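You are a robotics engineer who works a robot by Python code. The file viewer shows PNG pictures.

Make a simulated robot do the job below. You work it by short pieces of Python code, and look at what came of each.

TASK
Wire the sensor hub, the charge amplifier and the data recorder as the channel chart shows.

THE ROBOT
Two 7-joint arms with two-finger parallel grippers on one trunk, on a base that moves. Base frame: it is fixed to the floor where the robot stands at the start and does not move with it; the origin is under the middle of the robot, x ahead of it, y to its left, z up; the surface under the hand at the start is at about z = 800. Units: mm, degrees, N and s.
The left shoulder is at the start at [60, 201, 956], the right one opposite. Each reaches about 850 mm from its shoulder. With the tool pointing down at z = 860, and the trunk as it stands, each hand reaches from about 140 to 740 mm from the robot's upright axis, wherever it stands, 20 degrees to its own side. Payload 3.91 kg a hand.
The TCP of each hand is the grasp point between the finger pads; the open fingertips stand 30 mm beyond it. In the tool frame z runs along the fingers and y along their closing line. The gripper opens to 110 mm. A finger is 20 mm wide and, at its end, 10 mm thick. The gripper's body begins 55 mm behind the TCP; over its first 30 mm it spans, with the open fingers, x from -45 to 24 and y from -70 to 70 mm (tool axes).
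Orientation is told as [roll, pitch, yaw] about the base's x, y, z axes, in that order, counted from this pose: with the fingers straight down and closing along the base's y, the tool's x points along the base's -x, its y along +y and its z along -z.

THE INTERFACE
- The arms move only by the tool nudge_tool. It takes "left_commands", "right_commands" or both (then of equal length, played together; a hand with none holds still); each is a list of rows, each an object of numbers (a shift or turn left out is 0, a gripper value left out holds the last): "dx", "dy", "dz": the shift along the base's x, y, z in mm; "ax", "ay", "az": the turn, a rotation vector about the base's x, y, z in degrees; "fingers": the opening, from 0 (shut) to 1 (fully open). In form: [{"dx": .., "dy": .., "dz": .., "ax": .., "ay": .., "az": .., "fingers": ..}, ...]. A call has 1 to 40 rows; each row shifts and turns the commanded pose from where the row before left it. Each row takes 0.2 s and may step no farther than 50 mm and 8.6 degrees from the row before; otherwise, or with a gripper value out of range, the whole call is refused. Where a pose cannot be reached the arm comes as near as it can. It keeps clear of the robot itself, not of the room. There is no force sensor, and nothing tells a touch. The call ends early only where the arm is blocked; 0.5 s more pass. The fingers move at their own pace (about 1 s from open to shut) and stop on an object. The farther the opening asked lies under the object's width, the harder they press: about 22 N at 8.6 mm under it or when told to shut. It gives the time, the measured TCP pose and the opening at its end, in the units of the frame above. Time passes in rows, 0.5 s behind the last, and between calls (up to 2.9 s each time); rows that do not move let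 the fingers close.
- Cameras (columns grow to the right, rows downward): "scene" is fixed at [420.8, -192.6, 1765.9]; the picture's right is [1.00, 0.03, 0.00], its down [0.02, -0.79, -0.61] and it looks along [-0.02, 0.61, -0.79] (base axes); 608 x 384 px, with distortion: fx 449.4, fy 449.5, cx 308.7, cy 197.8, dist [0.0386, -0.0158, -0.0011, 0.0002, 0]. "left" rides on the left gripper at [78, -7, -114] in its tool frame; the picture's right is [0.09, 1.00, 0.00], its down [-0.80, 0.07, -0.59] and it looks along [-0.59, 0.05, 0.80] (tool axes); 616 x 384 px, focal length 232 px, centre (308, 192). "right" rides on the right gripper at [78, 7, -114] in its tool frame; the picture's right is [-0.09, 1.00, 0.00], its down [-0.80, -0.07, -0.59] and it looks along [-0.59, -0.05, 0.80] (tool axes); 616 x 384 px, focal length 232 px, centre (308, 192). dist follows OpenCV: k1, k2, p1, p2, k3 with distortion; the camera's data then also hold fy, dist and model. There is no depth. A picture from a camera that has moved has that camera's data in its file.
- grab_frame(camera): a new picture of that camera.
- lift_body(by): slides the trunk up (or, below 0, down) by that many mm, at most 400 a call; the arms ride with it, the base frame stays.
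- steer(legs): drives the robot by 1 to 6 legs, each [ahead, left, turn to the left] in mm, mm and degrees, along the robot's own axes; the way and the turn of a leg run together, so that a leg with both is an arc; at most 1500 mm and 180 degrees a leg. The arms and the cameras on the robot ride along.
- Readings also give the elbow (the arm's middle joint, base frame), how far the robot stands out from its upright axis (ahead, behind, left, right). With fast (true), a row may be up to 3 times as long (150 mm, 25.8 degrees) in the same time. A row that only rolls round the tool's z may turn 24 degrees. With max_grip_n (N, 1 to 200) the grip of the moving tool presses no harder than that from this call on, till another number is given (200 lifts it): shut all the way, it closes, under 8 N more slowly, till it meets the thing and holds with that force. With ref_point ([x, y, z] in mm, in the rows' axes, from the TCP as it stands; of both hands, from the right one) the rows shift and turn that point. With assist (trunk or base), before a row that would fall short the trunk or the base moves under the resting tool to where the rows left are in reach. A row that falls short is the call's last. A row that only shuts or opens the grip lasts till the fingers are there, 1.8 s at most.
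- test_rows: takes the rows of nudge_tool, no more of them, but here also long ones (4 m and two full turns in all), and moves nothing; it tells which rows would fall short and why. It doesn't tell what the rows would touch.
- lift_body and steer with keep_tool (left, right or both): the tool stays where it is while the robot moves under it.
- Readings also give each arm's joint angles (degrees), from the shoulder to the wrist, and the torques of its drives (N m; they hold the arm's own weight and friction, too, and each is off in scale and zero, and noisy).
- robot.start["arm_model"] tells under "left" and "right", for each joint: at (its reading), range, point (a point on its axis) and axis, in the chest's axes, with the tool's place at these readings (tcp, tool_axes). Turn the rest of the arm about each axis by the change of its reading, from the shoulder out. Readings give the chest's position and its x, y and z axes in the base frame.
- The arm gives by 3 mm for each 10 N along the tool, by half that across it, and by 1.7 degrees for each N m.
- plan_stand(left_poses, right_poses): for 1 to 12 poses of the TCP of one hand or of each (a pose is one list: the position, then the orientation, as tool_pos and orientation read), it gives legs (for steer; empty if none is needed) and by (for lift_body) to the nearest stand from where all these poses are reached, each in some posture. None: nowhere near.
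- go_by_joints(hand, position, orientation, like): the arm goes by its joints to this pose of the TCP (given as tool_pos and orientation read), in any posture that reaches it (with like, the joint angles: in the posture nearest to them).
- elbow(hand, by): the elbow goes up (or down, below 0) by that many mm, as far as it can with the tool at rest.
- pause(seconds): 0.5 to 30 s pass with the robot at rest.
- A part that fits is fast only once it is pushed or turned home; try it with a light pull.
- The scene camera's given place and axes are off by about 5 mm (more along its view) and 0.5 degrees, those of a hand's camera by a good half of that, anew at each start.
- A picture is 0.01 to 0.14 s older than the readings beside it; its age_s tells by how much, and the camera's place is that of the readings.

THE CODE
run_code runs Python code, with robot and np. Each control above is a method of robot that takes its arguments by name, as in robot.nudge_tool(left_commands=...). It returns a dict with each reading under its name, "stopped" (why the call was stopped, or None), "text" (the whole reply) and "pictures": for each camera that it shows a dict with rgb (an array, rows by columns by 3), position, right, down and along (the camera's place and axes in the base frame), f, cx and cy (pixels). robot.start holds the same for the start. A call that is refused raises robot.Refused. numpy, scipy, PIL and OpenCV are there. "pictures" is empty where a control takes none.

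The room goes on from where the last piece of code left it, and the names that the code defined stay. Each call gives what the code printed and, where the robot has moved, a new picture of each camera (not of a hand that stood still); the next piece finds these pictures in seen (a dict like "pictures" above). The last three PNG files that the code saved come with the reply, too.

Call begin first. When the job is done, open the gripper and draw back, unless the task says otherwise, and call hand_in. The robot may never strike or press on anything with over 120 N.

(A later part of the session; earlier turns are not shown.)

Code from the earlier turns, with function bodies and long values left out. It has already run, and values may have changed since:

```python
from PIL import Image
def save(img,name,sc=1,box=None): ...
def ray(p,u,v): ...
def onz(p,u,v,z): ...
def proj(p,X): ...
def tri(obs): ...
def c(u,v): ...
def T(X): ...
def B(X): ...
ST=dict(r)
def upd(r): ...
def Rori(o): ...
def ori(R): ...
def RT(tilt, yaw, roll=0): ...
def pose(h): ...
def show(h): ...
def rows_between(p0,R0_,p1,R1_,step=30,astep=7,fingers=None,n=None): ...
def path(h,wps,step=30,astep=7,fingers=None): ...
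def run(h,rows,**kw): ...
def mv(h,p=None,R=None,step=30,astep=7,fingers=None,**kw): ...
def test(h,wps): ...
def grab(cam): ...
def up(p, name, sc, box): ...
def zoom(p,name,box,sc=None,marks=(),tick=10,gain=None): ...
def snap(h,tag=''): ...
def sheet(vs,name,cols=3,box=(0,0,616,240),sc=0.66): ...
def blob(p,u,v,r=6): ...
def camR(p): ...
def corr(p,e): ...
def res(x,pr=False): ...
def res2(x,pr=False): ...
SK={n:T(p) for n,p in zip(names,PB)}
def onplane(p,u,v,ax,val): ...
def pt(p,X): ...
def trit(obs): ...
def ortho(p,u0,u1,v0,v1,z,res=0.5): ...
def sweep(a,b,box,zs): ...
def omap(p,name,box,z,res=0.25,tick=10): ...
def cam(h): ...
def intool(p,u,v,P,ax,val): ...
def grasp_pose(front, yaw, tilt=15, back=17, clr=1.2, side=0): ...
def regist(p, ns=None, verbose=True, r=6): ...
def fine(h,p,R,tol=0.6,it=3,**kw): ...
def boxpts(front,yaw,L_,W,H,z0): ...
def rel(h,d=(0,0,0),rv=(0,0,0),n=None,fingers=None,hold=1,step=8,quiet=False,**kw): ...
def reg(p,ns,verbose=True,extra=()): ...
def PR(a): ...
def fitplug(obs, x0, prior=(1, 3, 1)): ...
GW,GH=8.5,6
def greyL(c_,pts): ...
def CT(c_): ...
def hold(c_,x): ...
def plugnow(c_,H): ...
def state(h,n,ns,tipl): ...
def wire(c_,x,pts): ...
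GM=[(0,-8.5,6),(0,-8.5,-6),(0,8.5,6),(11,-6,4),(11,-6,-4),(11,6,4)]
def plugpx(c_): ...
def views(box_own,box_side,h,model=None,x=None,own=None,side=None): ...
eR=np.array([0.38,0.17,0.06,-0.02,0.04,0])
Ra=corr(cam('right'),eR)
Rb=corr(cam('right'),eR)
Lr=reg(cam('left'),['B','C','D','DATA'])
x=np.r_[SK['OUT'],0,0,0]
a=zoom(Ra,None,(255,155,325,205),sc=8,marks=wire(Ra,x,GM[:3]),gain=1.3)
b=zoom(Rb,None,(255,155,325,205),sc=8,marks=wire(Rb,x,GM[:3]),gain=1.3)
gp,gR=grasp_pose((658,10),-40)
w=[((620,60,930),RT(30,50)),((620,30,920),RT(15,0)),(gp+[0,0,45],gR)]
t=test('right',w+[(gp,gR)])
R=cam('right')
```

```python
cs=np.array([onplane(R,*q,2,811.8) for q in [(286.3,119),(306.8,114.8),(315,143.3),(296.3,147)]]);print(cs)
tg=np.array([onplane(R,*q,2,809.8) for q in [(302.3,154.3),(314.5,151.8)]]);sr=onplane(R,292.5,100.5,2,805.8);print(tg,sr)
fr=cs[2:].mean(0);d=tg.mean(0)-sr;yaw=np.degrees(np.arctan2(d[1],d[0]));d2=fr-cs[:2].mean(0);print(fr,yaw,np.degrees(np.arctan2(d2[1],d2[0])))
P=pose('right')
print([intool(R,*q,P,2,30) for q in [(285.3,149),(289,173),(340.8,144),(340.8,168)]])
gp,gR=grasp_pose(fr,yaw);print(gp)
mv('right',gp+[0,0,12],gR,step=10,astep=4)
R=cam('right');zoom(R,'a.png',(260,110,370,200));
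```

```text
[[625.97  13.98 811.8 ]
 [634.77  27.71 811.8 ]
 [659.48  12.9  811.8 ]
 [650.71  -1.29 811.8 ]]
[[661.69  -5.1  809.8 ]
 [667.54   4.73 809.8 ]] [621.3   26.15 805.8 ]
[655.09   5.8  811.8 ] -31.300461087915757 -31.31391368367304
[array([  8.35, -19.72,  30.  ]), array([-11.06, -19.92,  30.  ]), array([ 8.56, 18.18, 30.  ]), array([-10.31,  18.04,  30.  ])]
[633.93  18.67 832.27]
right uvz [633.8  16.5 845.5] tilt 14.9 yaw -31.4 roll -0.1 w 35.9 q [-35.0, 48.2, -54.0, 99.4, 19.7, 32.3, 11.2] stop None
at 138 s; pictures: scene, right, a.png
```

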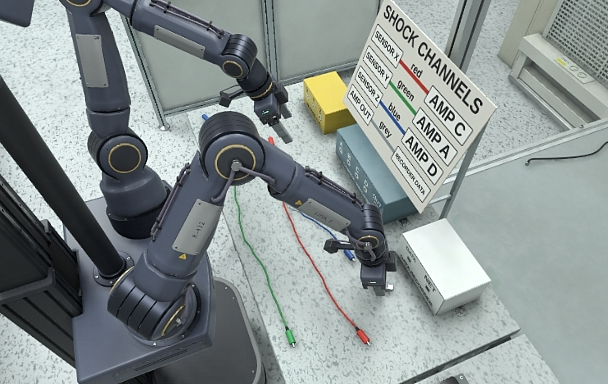

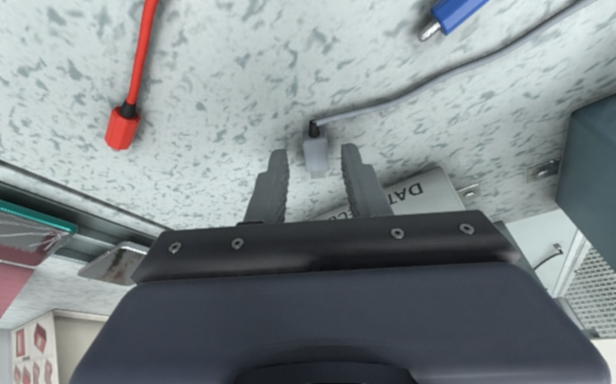

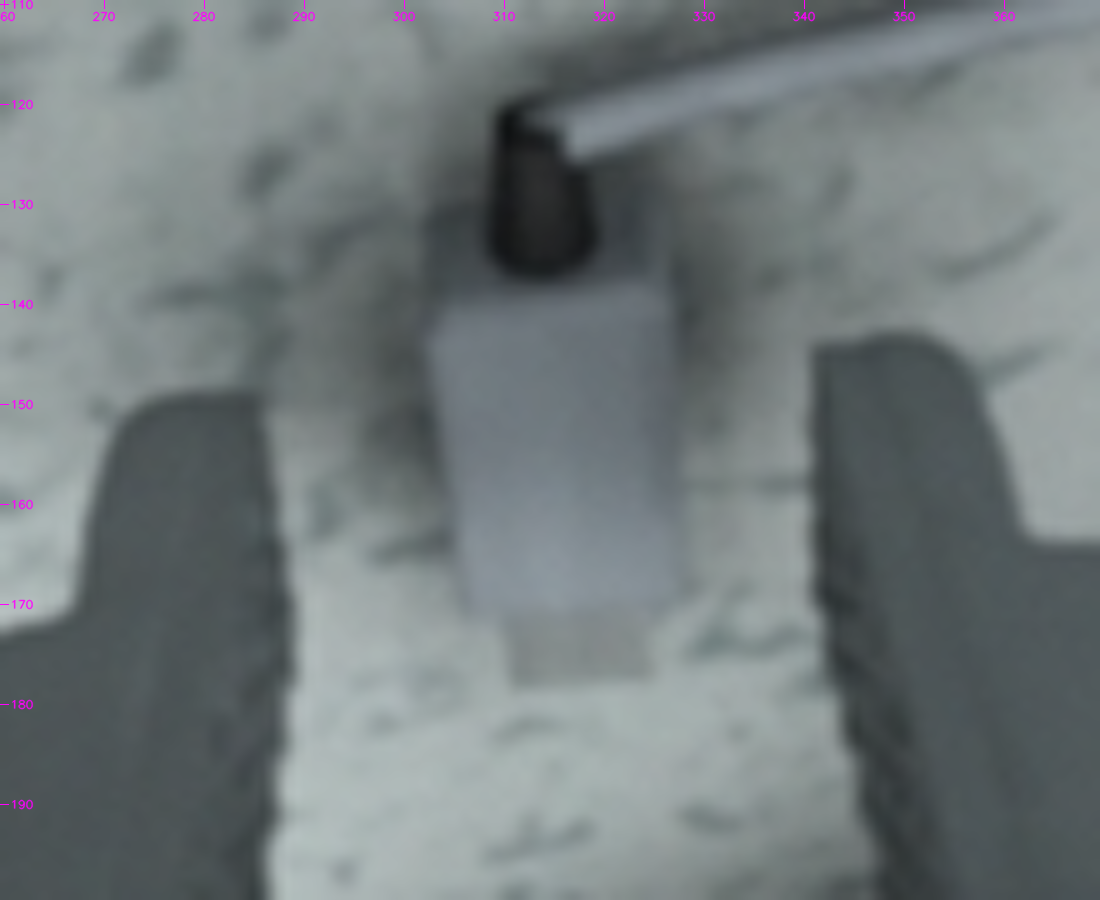

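```python
rel('right',(0,1.2,-12.3),step=4)
run('right',[{'fingers':w/110} for w in (30,24,20)]+[{'fingers':0.0}]+[{'dx':0.}]*2);show('right')
Ra=cam('right')
rel('right',(0,0,40),step=10)
Rb=cam('right')
def pair(a,b,boxa,boxb=None,sc=8,name='a.png',ma=(),mb=(),gain=1.3):
    A=zoom(a,None,boxa,sc=sc,gain=gain,marks=ma);Bq=zoom(b,None,boxb or boxa,sc=sc,gain=gain,marks=mb)
    H=max(A.shape[0],Bq.shape[0]);f=lambda i:np.pad(i,((0,H-i.shape[0]),(0,4),(0,0)))
    Image.fromarray(np.hstack([f(A),f(Bq)])).save(name)
pair(Ra,Rb,(280,125,350,205))
```

```text
right uvz [633.7  17.6 834.2] tilt 14.9 yaw -31.6 roll -0.2 w 35.9 q [-33.9, 49.4, -52.7, 99.7, 20.4, 30.6, 11.1] stop None
right uvz [633.8  17.5 834.6] tilt 15.1 yaw -31.7 roll 0.1 w 16.1 q [-33.9, 49.1, -52.6, 99.9, 20.5, 30.2, 11.0] stop None
right uvz [634.   17.5 873.7] tilt 15.1 yaw -31.7 roll 0.1 w 16.1 q [-38.2, 45.6, -56.7, 98.9, 17.7, 35.9, 12.9] stop None
at 143 s; pictures: scene, right, a.png
```

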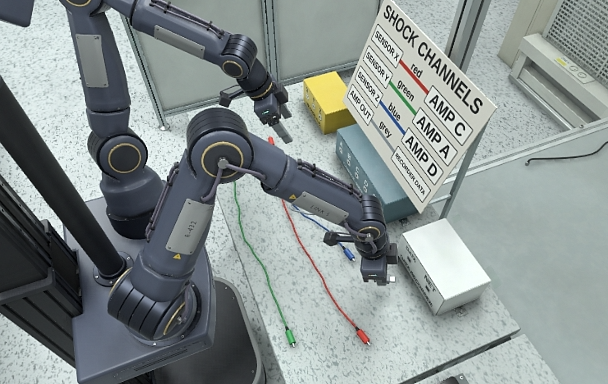

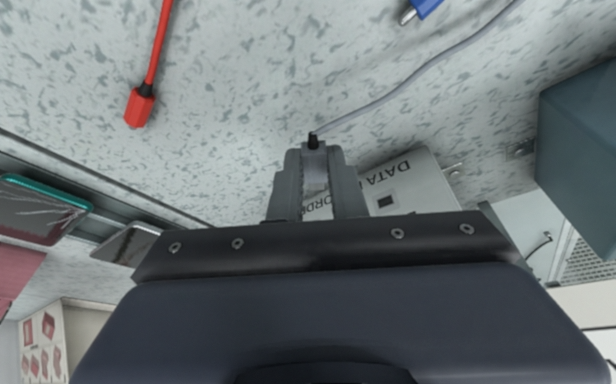

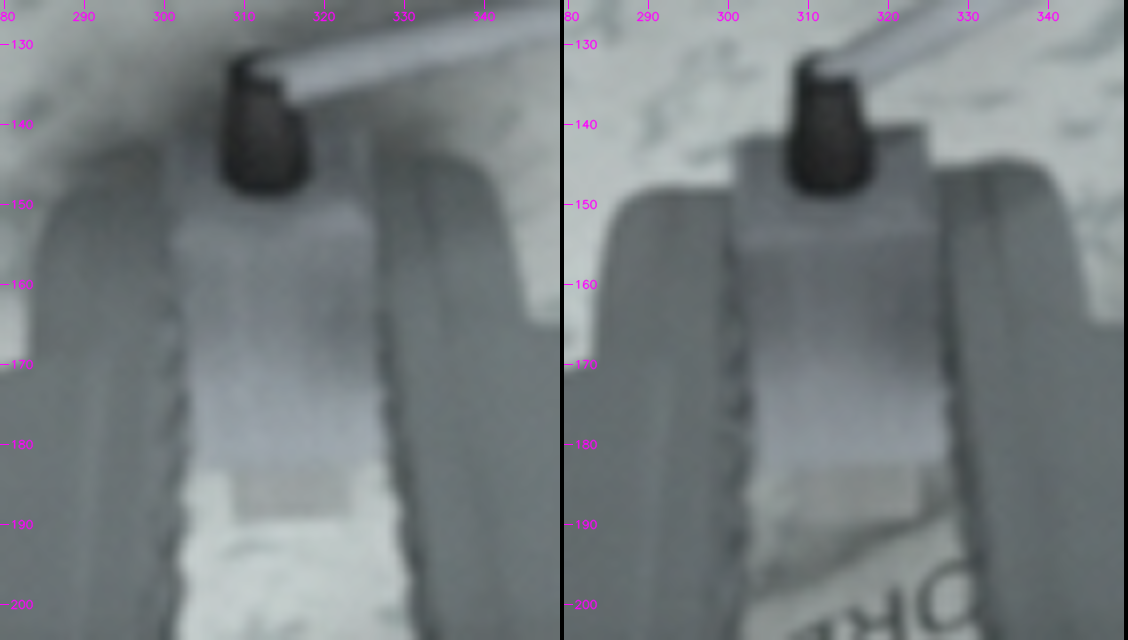

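```python
mv('right',(664,35.5,873.3),RT(15,0),step=10,astep=5)
w=[((600,260,960),RT(35,-60)),((650,150,900),RT(45,-78)),((650,135,872),RT(45,-78))]
t=test('left',w)
if 'every row' in t['text']:
    run('left',path('left',w,step=20,fingers=75/110));show('left')
L=cam('left');R=cam('right');regist(L,['DATA','NET']);regist(R)
zoom(R,'a.png',(270,125,360,215),gain=1.3);zoom(L,'b.png',(270,135,380,215),gain=1.3);
```

```text
right uvz [663.6  37.8 872.5] tilt 14.8 yaw 0.1 roll -0.1 w 16.1 q [-27.0, 42.0, -42.0, 93.0, 13.4, 36.8, -15.4] stop None
every row is in reach
left uvz [651.9 131.3 871.7] tilt 44.8 yaw -77.8 roll -0.6 w 74.6 q [4.0, 68.1, 48.1, 81.5, -46.7, 31.5, -27.9] stop None
   DATA [346.24 181.21  42.31  -0.72  -1.56]
   NET [322.55 191.08  17.25  -0.89  -1.25]
   D [593.14 182.47  43.25   0.66  -0.37]
   OUT [505.26 186.68 251.16  -9.94  -1.58]
   DATA [316.13 201.74 118.53   0.34  -0.43]
   NET [225.56 208.17 114.86   0.09  -0.37]
at 149 s; pictures: scene, right, left, a.png, b.png
```

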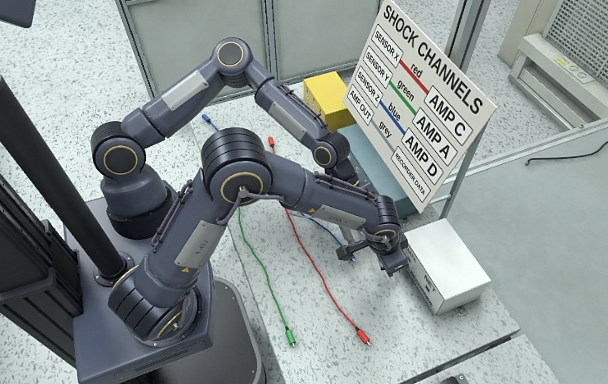

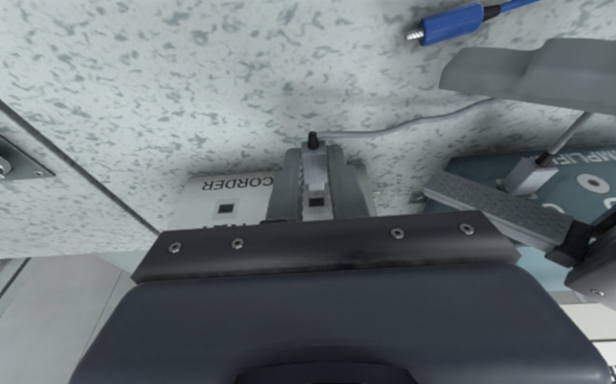

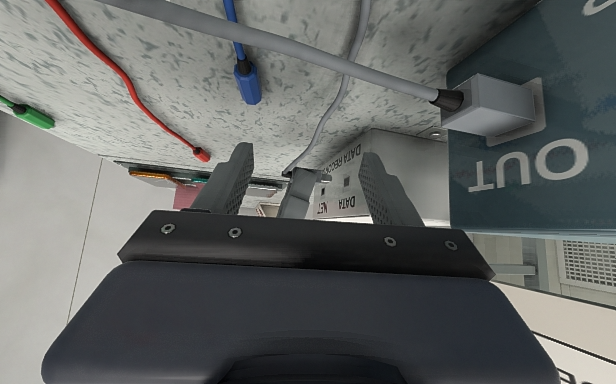

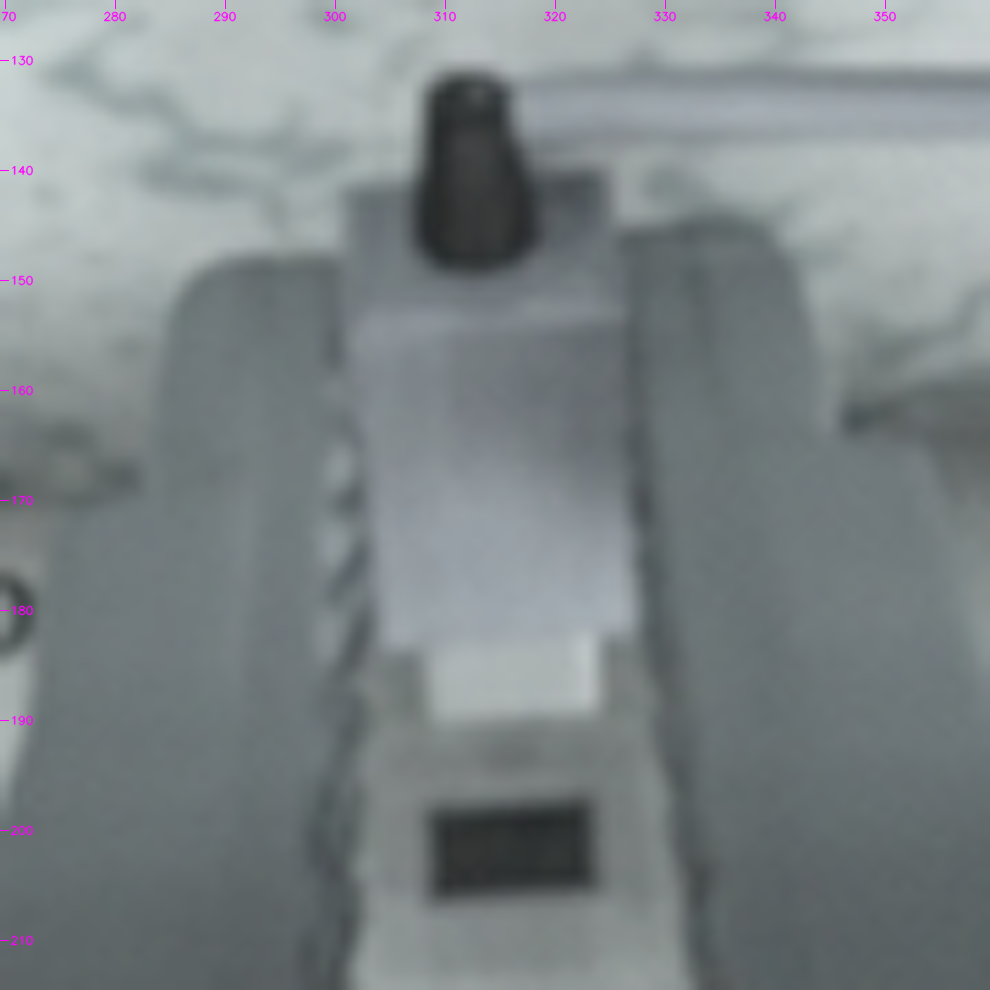

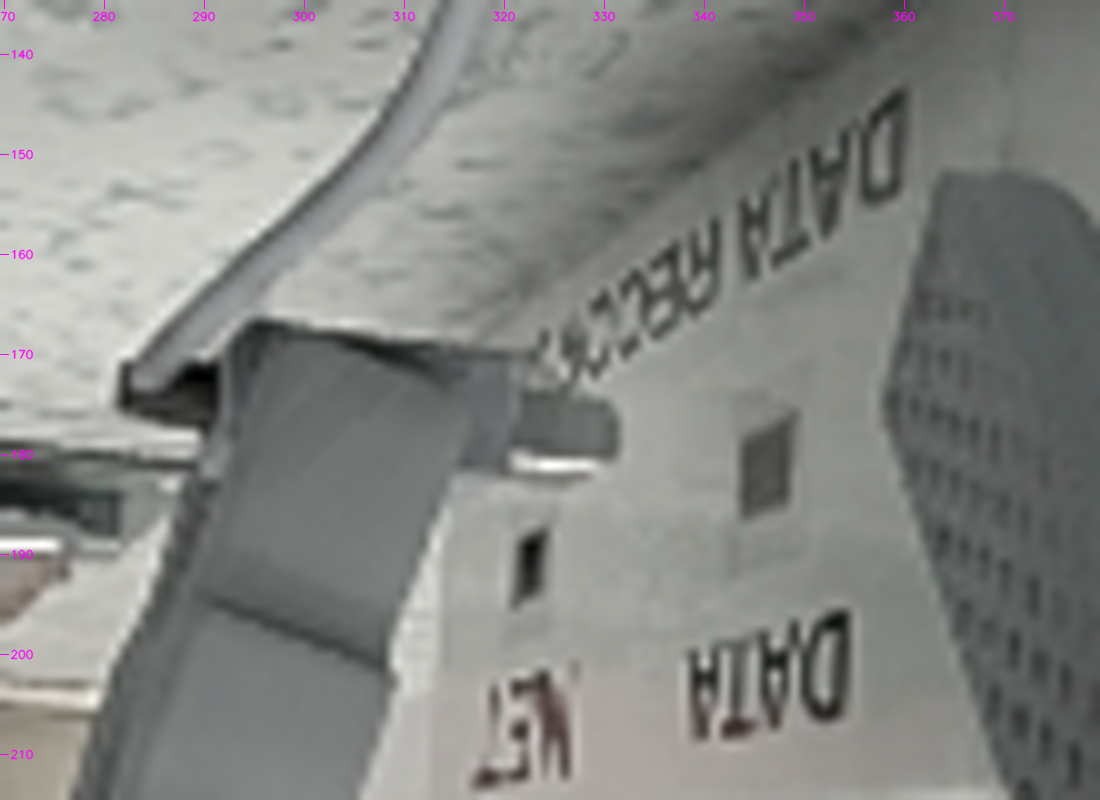

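```python
Rr_=reg(R,['D','DATA','NET']);Lr=reg(L,['DATA','NET'])
obs=greyL(Rr_,[(304.7,183.8),(327.3,181.8),(301.8,155.7),(326.6,153.5)])+[(Lr,(0,GW,GH),(320.3,182.0)),(Lr,(0,GW,-GH),(321.3,169.7)),(Rr_,(11,-6,4),(308.6,190.6)),(Rr_,(11,6,4),(324,189.5)),(Rr_,(-40,0,0),(312,133.5)),(Lr,(-40,0,0),(283,173.2))]
x=fitplug(obs,[689,37,844,0,0,0])
print('tongue side',[onplane(Lr,*q,1,x[1]+6) for q in [(321.5,173.5),(329.5,174.3),(321,180.3),(329.3,181)]])
HP=hold(Rr_,x);LS=Lr
pair(Rr_,Lr,(285,125,345,212),(278,155,356,200),ma=wire(Rr_,x,GM),mb=wire(Lr,x,[(a,-b,c_) for a,b,c_ in GM]))
print(x[:3]+PR(x[3:])@[12,0,0]-SK['DATA'])
```

```text
reg ['D', 'DATA', 'NET'] [-0.37  0.29  0.36 -0.02  0.03 -0.01] res px 0.04
reg ['DATA', 'NET'] [ 0.21  1.26  0.47 -0.09  0.16  0.  ] res px 0.1
plug [687.93  36.87 844.79  -1.06  -0.34  -0.71] res [-0.3 -0.1  0.1  0.1 -1.1  0.   0.5  0.   1.  -0.4  0.6  0.5  0.2  0.
  0.1 -0.1  0.3  0.  -1.4 -0.3]
tongue side [array([688.6 ,  42.87, 841.53]), array([697.45,  42.87, 841.24]), array([688.51,  42.87, 848.76]), array([697.63,  42.87, 848.4 ])]
[-20.09   1.24   0.08]
at 149 s; pictures: a.png
```

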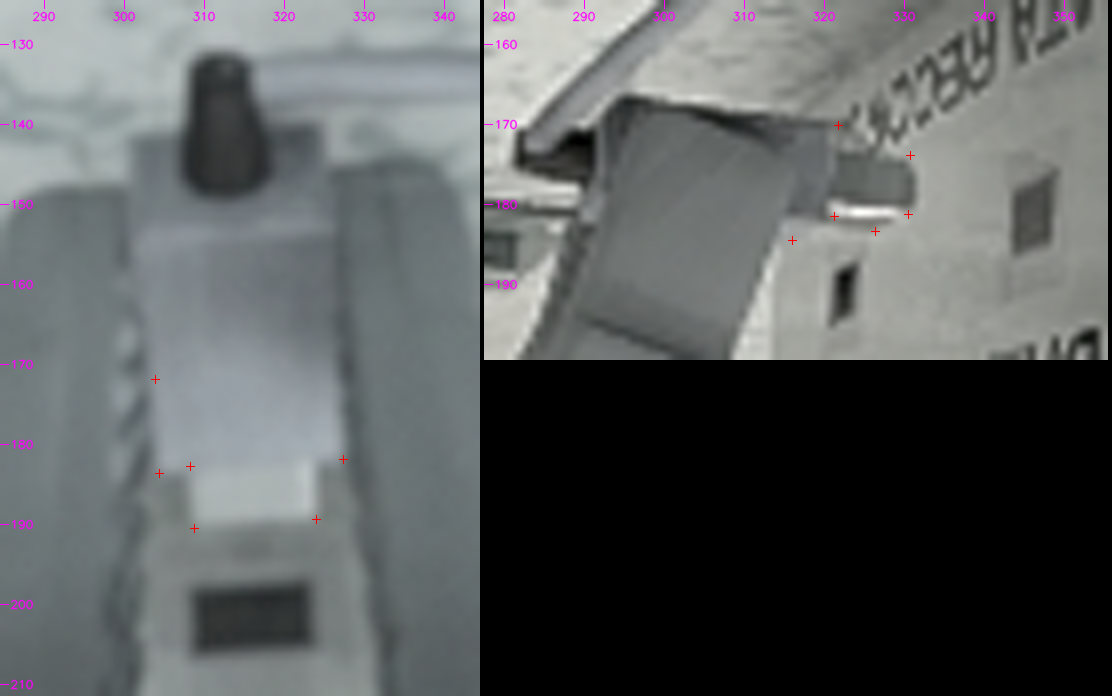

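```python
rel('right',(7,-1.0,0),n=2,hold=2)
Rr_,x=state('right','DATA',['D','DATA','NET'],12)
e=x[:3]+PR(x[3:])@[12,0,0]-SK['DATA']
rel('right',(-3.5-e[0],-0.6*e[1],-0.6*e[2]),n=3,hold=2)
Rr_,x=state('right','DATA',['D','NET'],12)
Lr=reg(cam('left'),['DATA'],extra=[])
GMl=[(a,-b,c_) for a,b,c_ in GM]
pair(Rr_,Lr,(285,135,345,212),(295,155,366,200),ma=wire(Rr_,x,GM),mb=wire(Lr,x,GMl))
```

```text
right uvz [670.2  34.5 872. ] tilt 14.8 yaw 0.2 roll -0.1 w 16.1 q [-26.5, 42.5, -41.8, 91.6, 13.5, 37.5, -15.4] stop None
reg ['D', 'DATA', 'NET'] [ 0.21  0.69  0.37 -0.04  0.05  0.02] res px 0.15
front-socket [-25.69   0.25   0.31] tip-socket [-13.69   0.11   0.25] roll,pitch,yaw [-1.03 -0.28 -0.66]
right uvz [681.6  33.8 871.3] tilt 14.8 yaw 0.1 roll -0.1 w 16.1 q [-25.4, 43.8, -41.3, 89.1, 13.7, 38.6, -15.4] stop None
reg ['NET'] [-0.2   0.39 -0.09 -0.03 -0.02 -0.01] res px 0.0
front-socket [-15.12  -0.84  -0.72] tip-socket [-3.12 -1.   -0.77] roll,pitch,yaw [-1.08 -0.26 -0.73]
reg ['DATA'] [ 0.12  0.74  0.01 -0.07  0.01  0.01] res px 0.01
at 151 s; pictures: scene, right, a.png
```

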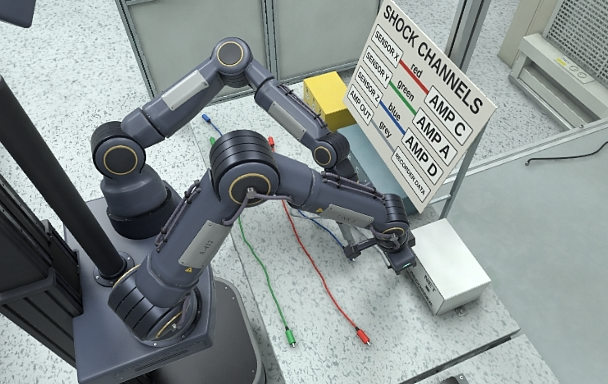

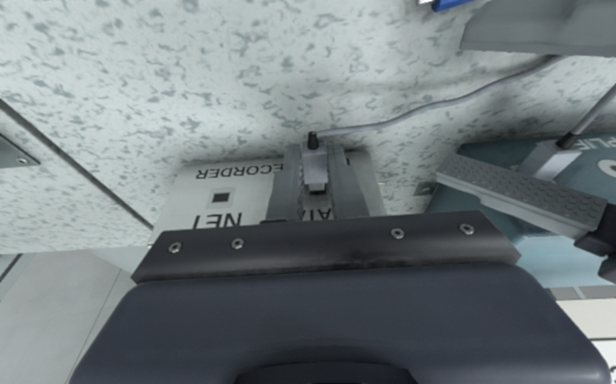

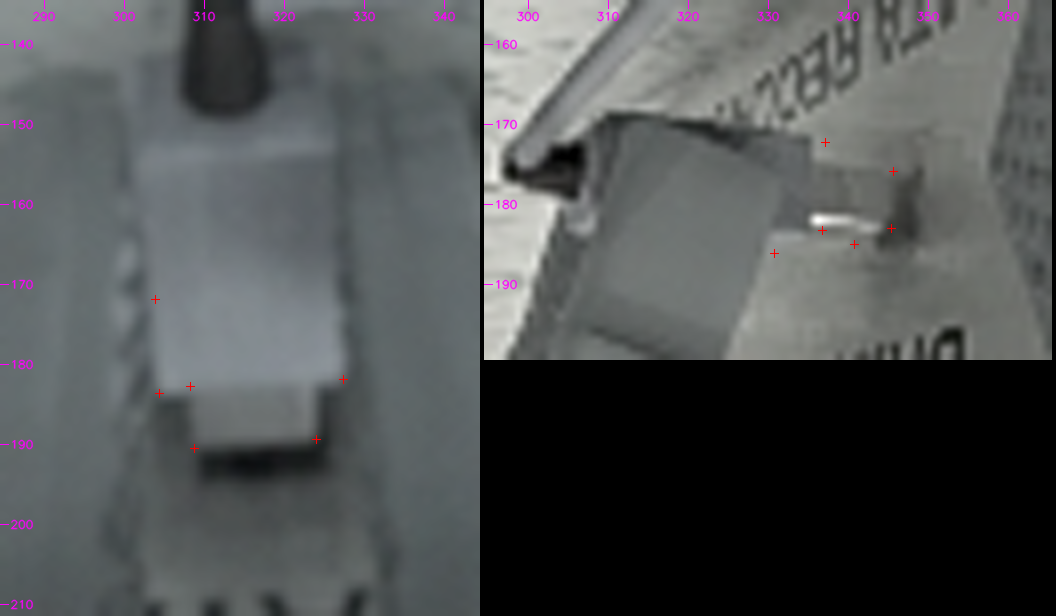

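```python
def side(h,S):
    d=dict(S);d['rgb']=snap(h)['rgb'];return d
def tiperr(x,n,tl): return x[:3]+PR(x[3:])@[tl,0,0]-SK[n]
rel('right',(0.8,0.7,0.6),n=1,hold=2)
Rr_,x=state('right','DATA',['NET'],12);e=tiperr(x,'DATA',12)
if np.abs(e[1:]).max()<0.7:
    rel('right',(7,-0.5*e[1],-0.5*e[2]),n=4,hold=2)
    Rr_,x=state('right','DATA',['NET'],12);print(ST['right_joint torques'])
Lr=side('left',LS)
pair(Rr_,Lr,(285,135,345,212),(295,155,366,200),ma=wire(Rr_,x,GM),mb=wire(Lr,x,GMl))
```

```text
right uvz [681.6  34.  873.1] tilt 14.8 yaw 0.2 roll -0.1 w 16.1 q [-25.5, 43.7, -41.3, 89.1, 13.7, 38.8, -15.3] stop None
reg ['NET'] [ 0.37 -0.34  0.14  0.03  0.03  0.01] res px 0.0
front-socket [-15.93  -0.04   1.12] tip-socket [-3.93 -0.18  1.06] roll,pitch,yaw [-1.01 -0.24 -0.64]
at 151 s; pictures: scene, a.png
```

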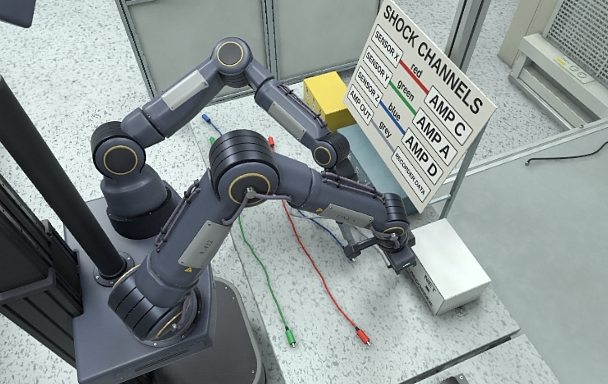

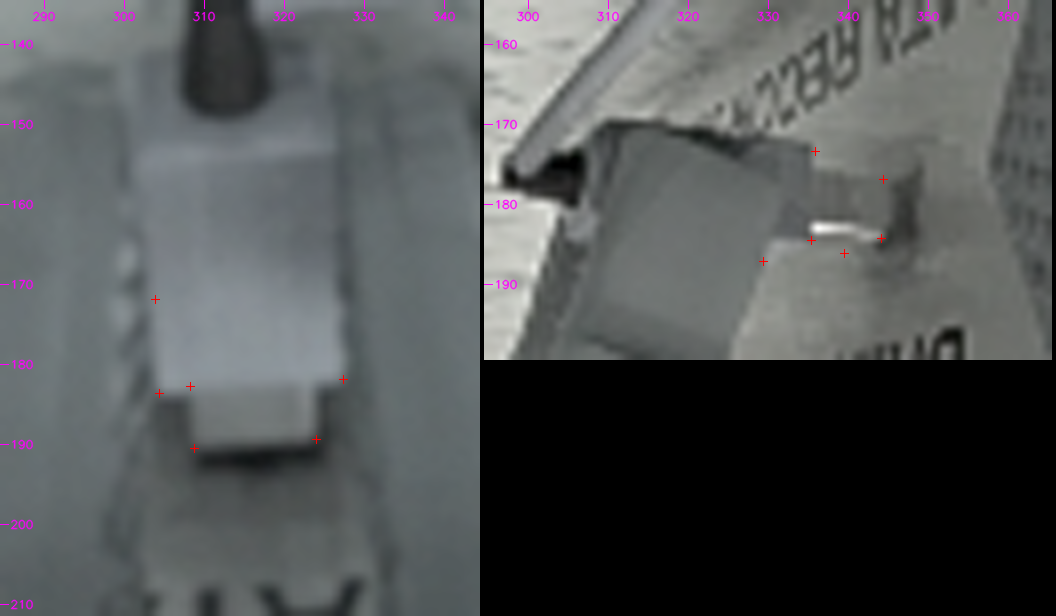

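```python
rel('right',(8,0.1,-0.2),n=4,hold=2)
Rr_,x=state('right','DATA',['NET'],12);print(ST['right_joint torques'])
Lr=side('left',LS)
pair(Rr_,Lr,(285,135,345,212),(295,155,366,200),ma=wire(Rr_,x,GM),mb=wire(Lr,x,GMl))
```

```text
right uvz [688.2  34.5 872.5] tilt 14.8 yaw 0.2 roll -0.1 w 16.1 q [-24.7, 44.5, -40.8, 87.4, 13.9, 39.4, -15.4] stop None
reg ['NET'] [ 0.   -0.44 -0.    0.03  0.    0.01] res px 0.01
front-socket [-7.95 -0.12 -0.38] tip-socket [ 4.05 -0.23 -0.42] roll,pitch,yaw [-0.93 -0.24 -0.49]
[-6.67, -14.64, -0.26, -6.77, 0.44, -0.72, -0.03]
at 153 s; pictures: scene, right, a.png
```

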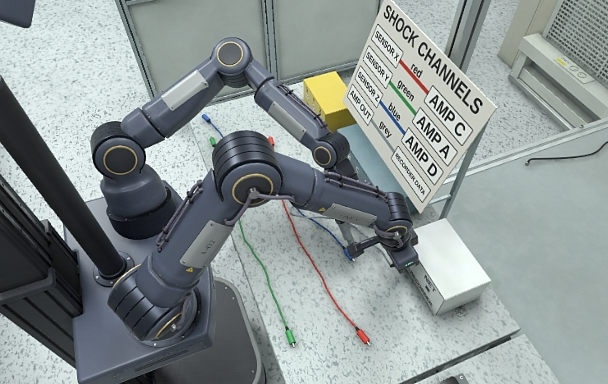

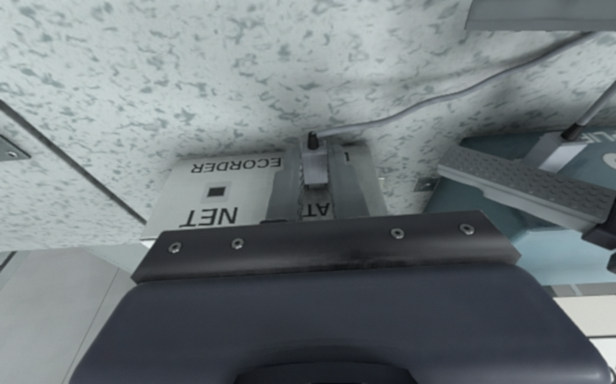

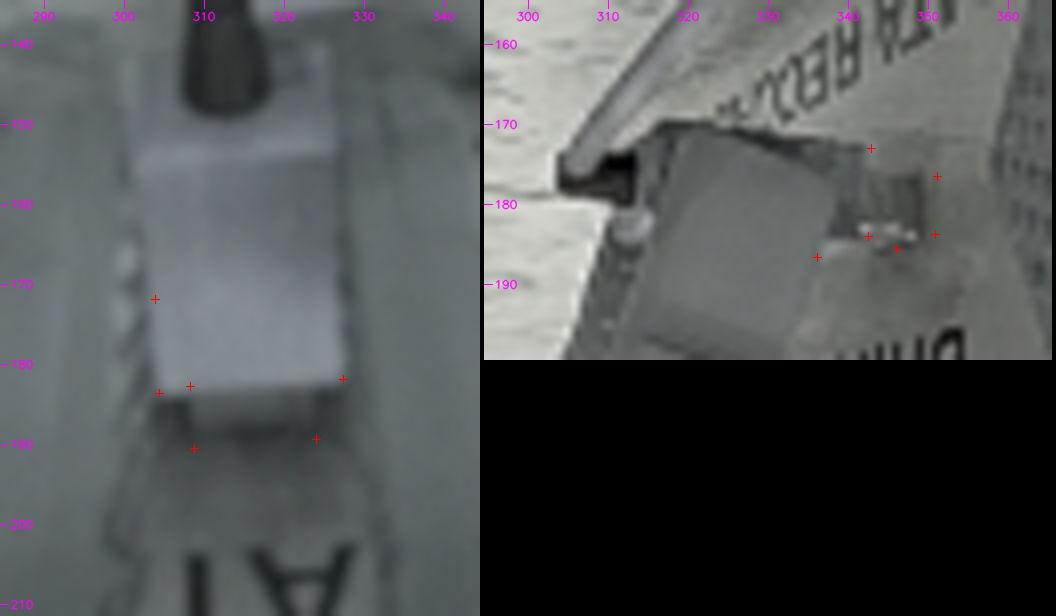

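```python
for d in (6,4,3,2.5):
    rel('right',(d,0,0),n=3,hold=2,quiet=True)
    Rr_,x=state('right','DATA',['NET'],12);print(ST['right_joint torques'])
Lr=side('left',LS)
pair(Rr_,Lr,(285,135,345,212),(295,155,366,200),ma=wire(Rr_,x,GM),mb=wire(Lr,np.r_[SK['DATA'],0,0,0],GMl[:3]))
```

```text
reg ['NET'] [ 0.18 -0.23  0.07  0.02  0.01  0.01] res px 0.0
front-socket [-4.82  0.42  0.23] tip-socket [7.18 0.32 0.11] roll,pitch,yaw [-1.13 -0.57 -0.44]
[-6.85, -15.28, -0.89, -7.63, 0.36, -1.8, -0.01]
reg ['NET'] [-0.52 -0.08 -0.21  0.01 -0.04  0.  ] res px 0.01
front-socket [-0.98  0.54  0.52] tip-socket [11.02  0.45  0.38] roll,pitch,yaw [-1.1  -0.69 -0.41]
[-7.29, -15.6, -0.1, -8.45, 0.64, -2.07, -0.06]
reg ['NET'] [-0.31 -0.28 -0.14  0.02 -0.03  0.01] res px 0.0
front-socket [ 1.27 -0.12 -0.23] tip-socket [13.27 -0.25 -0.45] roll,pitch,yaw [-1.04 -1.03 -0.59]
[-7.44, -14.86, 0.2, -10.12, 0.83, -2.85, -0.04]
reg ['NET'] [-0.24 -0.81 -0.13  0.05 -0.02  0.02] res px 0.01
front-socket [0.61 0.23 0.34] tip-socket [12.61  0.12  0.01] roll,pitch,yaw [-1.04 -1.58 -0.51]
[-7.71, -15.62, 0.32, -12.77, 1.16, -4.74, -0.08]
at 157 s; pictures: scene, right, a.png
```

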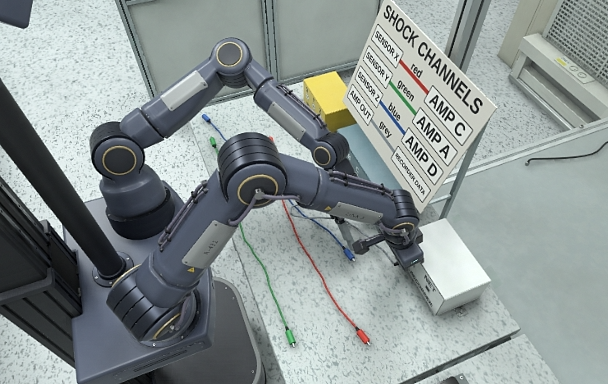

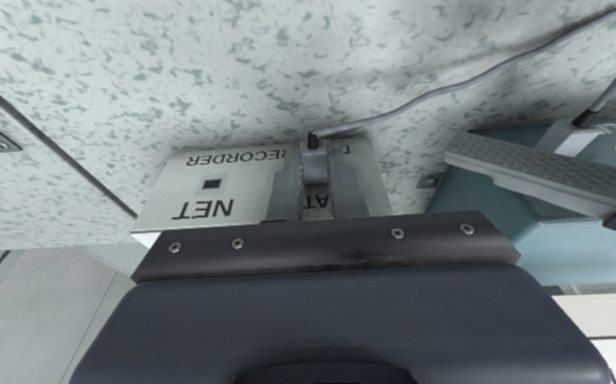

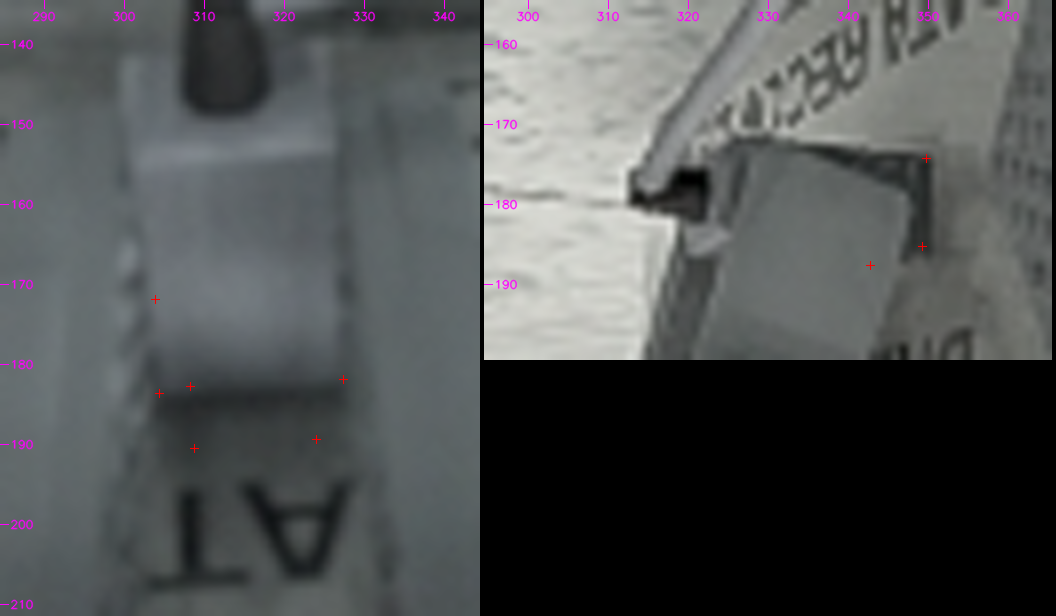

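```python
for d in (-6.5,-1.8,4.5):
    rel('right',(d,0,0),n=3,hold=2,quiet=True)
    Rr_,x=state('right','DATA',['NET'],12);print(ST['right_joint torques'])
rel('right',(-1.5,0,0),n=1,hold=0,quiet=True)
run('right',[{'fingers':32/110}]+[{'dx':0.}]*2);show('right')
rel('right',(-10,0,40),step=10)
Lr=side('left',LS);Rr_=reg(cam('right'),['NET'])
x=np.r_[SK['DATA'],0,0,0]
pair(Rr_,Lr,(285,100,345,180),(295,155,366,200),ma=wire(Rr_,x,GM[:3]),mb=wire(Lr,x,GMl[:3]))
```

```text
reg ['NET'] [ 0.5   0.07  0.2  -0.01  0.04 -0.  ] res px 0.01
front-socket [0.13 0.53 0.4 ] tip-socket [12.13  0.42  0.28] roll,pitch,yaw [-1.27 -0.56 -0.52]
[-7.54, -15.64, 0.24, -8.03, 0.66, -1.74, -0.05]
reg ['NET'] [-0.06 -0.71 -0.05  0.05 -0.01  0.02] res px 0.01
front-socket [ 1.18  0.02 -0.5 ] tip-socket [13.18 -0.09 -0.56] roll,pitch,yaw [-1.2  -0.27 -0.55]
[-7.88, -16.19, 0.02, -6.84, 0.51, -0.53, -0.08]
reg ['NET'] [ 0.06 -0.54  0.01  0.04  0.    0.01] res px 0.01
front-socket [ 0.96  0.09 -0.42] tip-socket [12.96  0.   -0.61] roll,pitch,yaw [-1.14 -0.95 -0.42]
[-7.02, -15.31, -0.07, -10.12, 0.74, -2.81, -0.08]
right uvz [699.5  36.2 872.3] tilt 15.0 yaw 0.2 roll 0.1 w 32.0 q [-23.5, 45.9, -40.0, 84.3, 14.0, 40.8, -15.0] stop None
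right uvz [690.4  35.5 913.4] tilt 15.0 yaw 0.2 roll 0.1 w 32.0 q [-27.0, 41.3, -42.2, 84.7, 11.5, 45.2, -13.3] stop None
reg ['NET'] [ 0.32 -0.39  0.05  0.03  0.03  0.02] res px 0.01
at 164 s; pictures: scene, right, a.png
```

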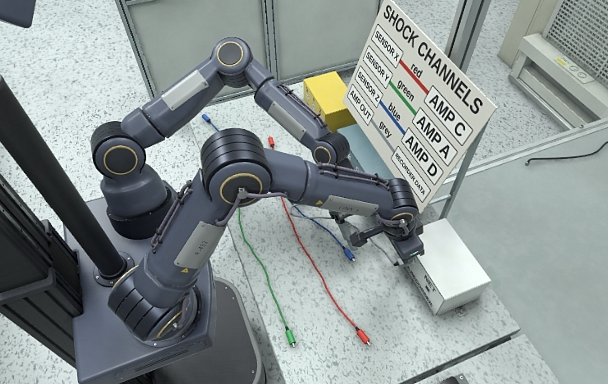

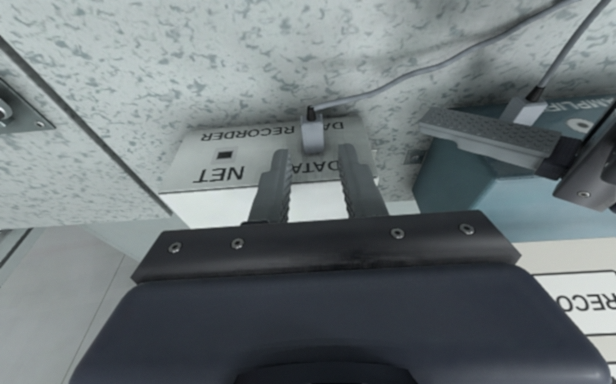

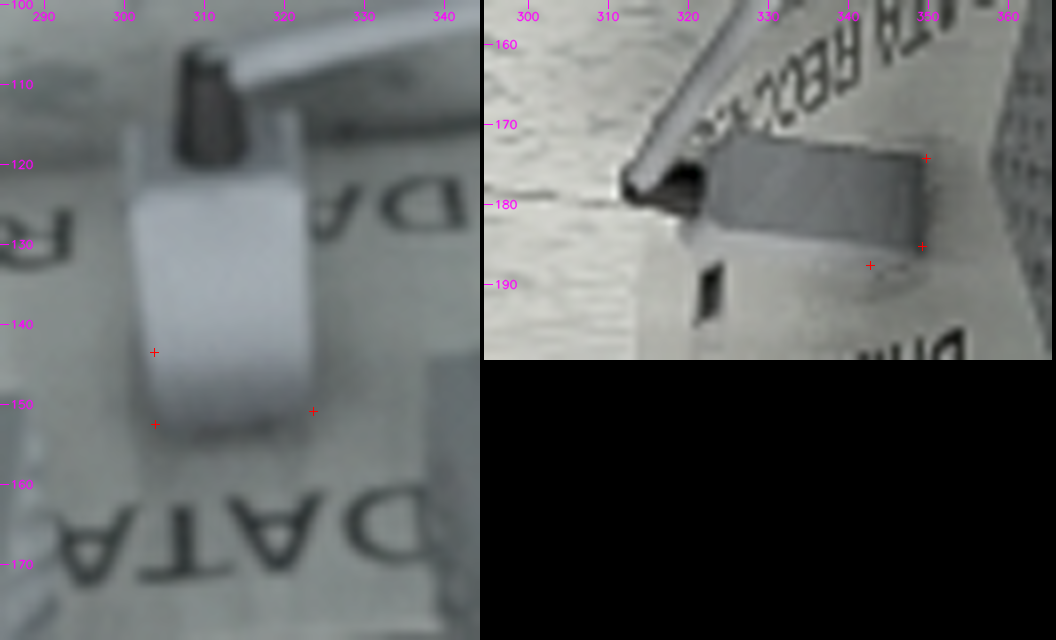

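```python
mv('right',(560,-60,1000),RT(15,0),fingers=0.7)
run('left',path('left',[((640,150,940),RT(45,-78)),((600,280,1000),RT(20,-30)),((640,330,1020),RT(0,0))],fingers=1));show('left')
L=cam('left');omap(L,'a.png',(360,730,-50,660),803,0.6,50);
```

```text
right uvz [ 560.7  -59.2 1002.9] tilt 14.8 yaw 0.3 roll -0.2 w 77.3 q [-39.1, 12.1, -56.2, 100.3, -6.0, 52.9, -15.2] stop None
left uvz [ 639.9  331.7 1019.8] tilt -0.1 yaw -0.1 roll 0.3 w 109.9 q [-11.8, 41.5, 23.6, 68.1, -32.7, 85.5, 38.0] stop None
at 170 s; pictures: scene, right, left, a.png
```

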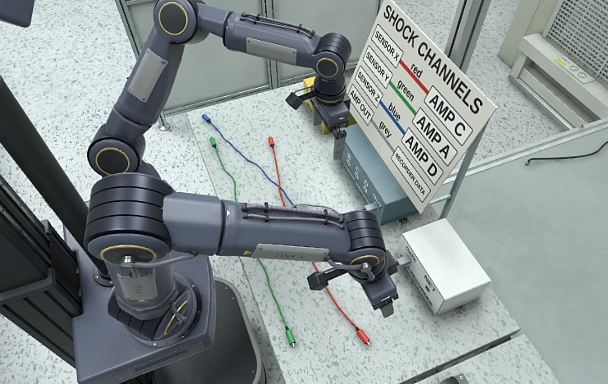

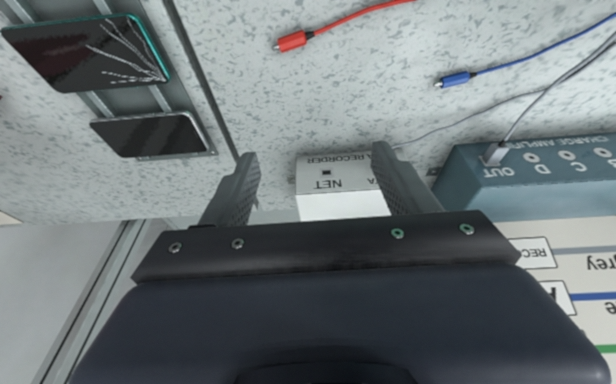

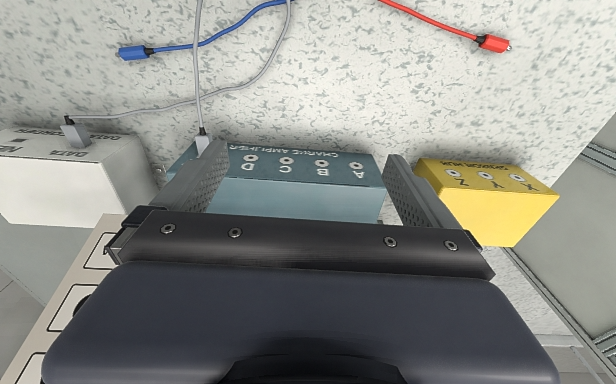

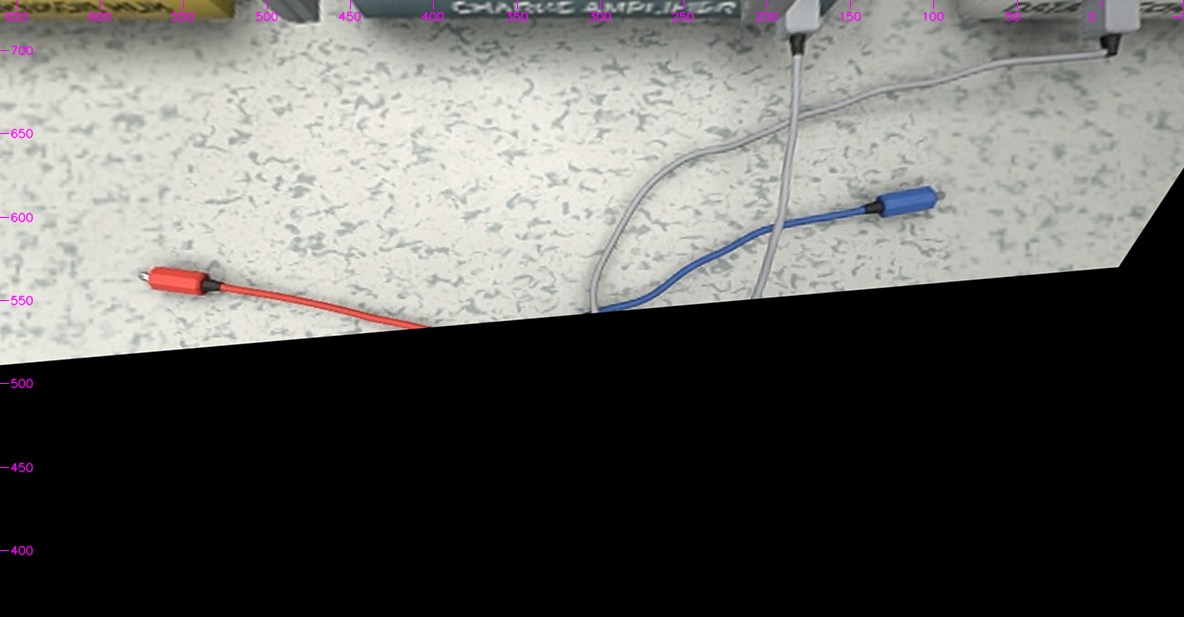

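```python
mv('left',(540,330,980),RT(0,0))
L=cam('left');omap(L,'a.png',(380,730,0,600),803,0.5,50);zoom(L,'b.png',(150,20,400,150));
```

```text
left uvz [540.6 331.  978.4] tilt 0.1 yaw -0.0 roll -0.1 w 109.9 q [-11.2, 29.8, 24.4, 95.5, -30.1, 71.5, 47.4] stop None
at 171 s; pictures: scene, left, a.png, b.png
```

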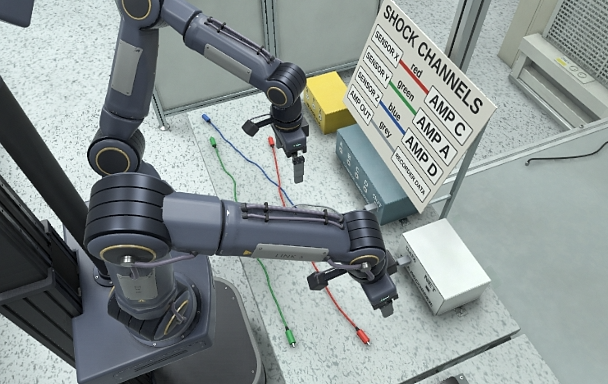

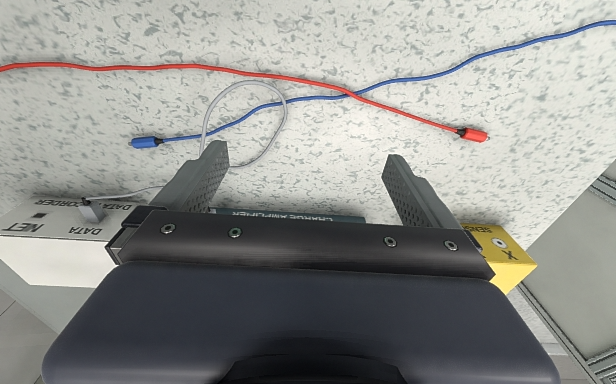

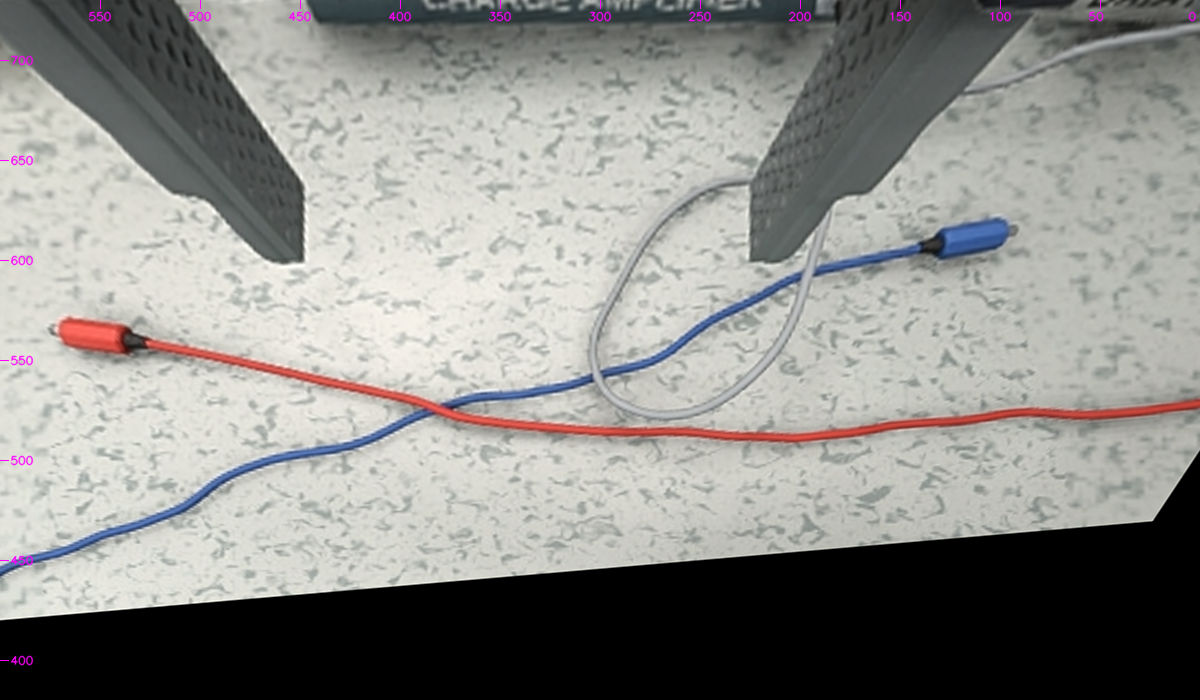

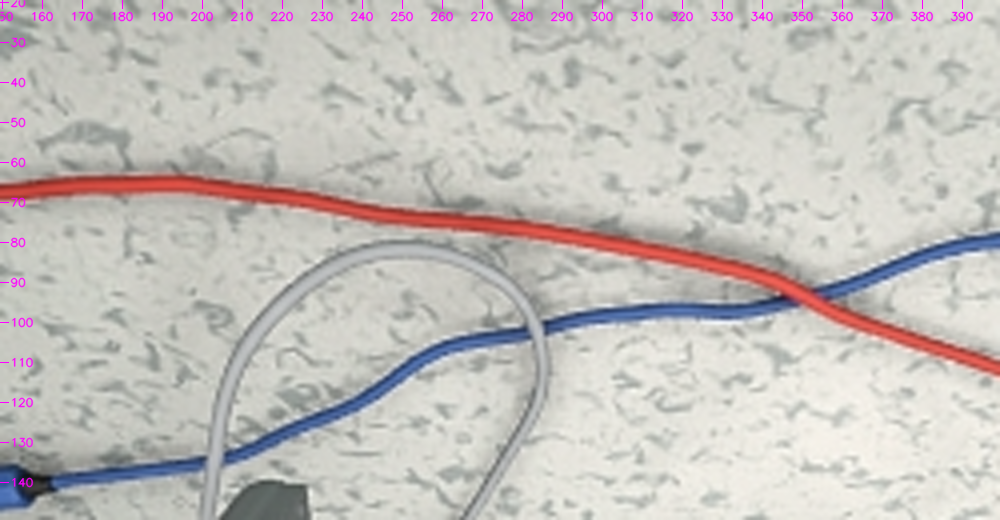

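```python
R=cam('right')
print(onplane(R,279,44,2,807),onplane(R,309,35,2,807))
mv('left',(560,520,1000),RT(25,-40))
f0=onplane(R,278,44,2,807);r0=onplane(R,311,34.5,2,807);d=f0-r0;yaw=np.degrees(np.arctan2(d[1],d[0]));print(yaw)
gp,gR=grasp_pose(f0,yaw)
w=[((545,-50,930),RT(15,yaw/2)),(gp+[0,0,35],gR)]
t=test('right',w+[(gp,gR)])
if 'every row' in t['text']:
    run('right',path('right',w,step=20,fingers=36/110));show('right')
R=cam('right');zoom(R,'a.png',(260,80,370,190));
```

```text
[550.97 -90.67 807.  ] [545.35 -57.15 807.  ]
left uvz [559.5 519.3 999.8] tilt 25.3 yaw -40.4 roll 0.3 w 109.9 q [28.2, 5.9, 25.2, 108.2, -6.0, 47.0, -43.6] stop None
-81.05693848875657
every row is in reach
right uvz [546.5 -70.7 866.3] tilt 15.6 yaw -81.3 roll 0.2 w 36.0 q [-38.7, 45.7, -69.6, 107.9, 15.7, 37.6, 51.9] stop None
at 177 s; pictures: scene, right, left, a.png
```

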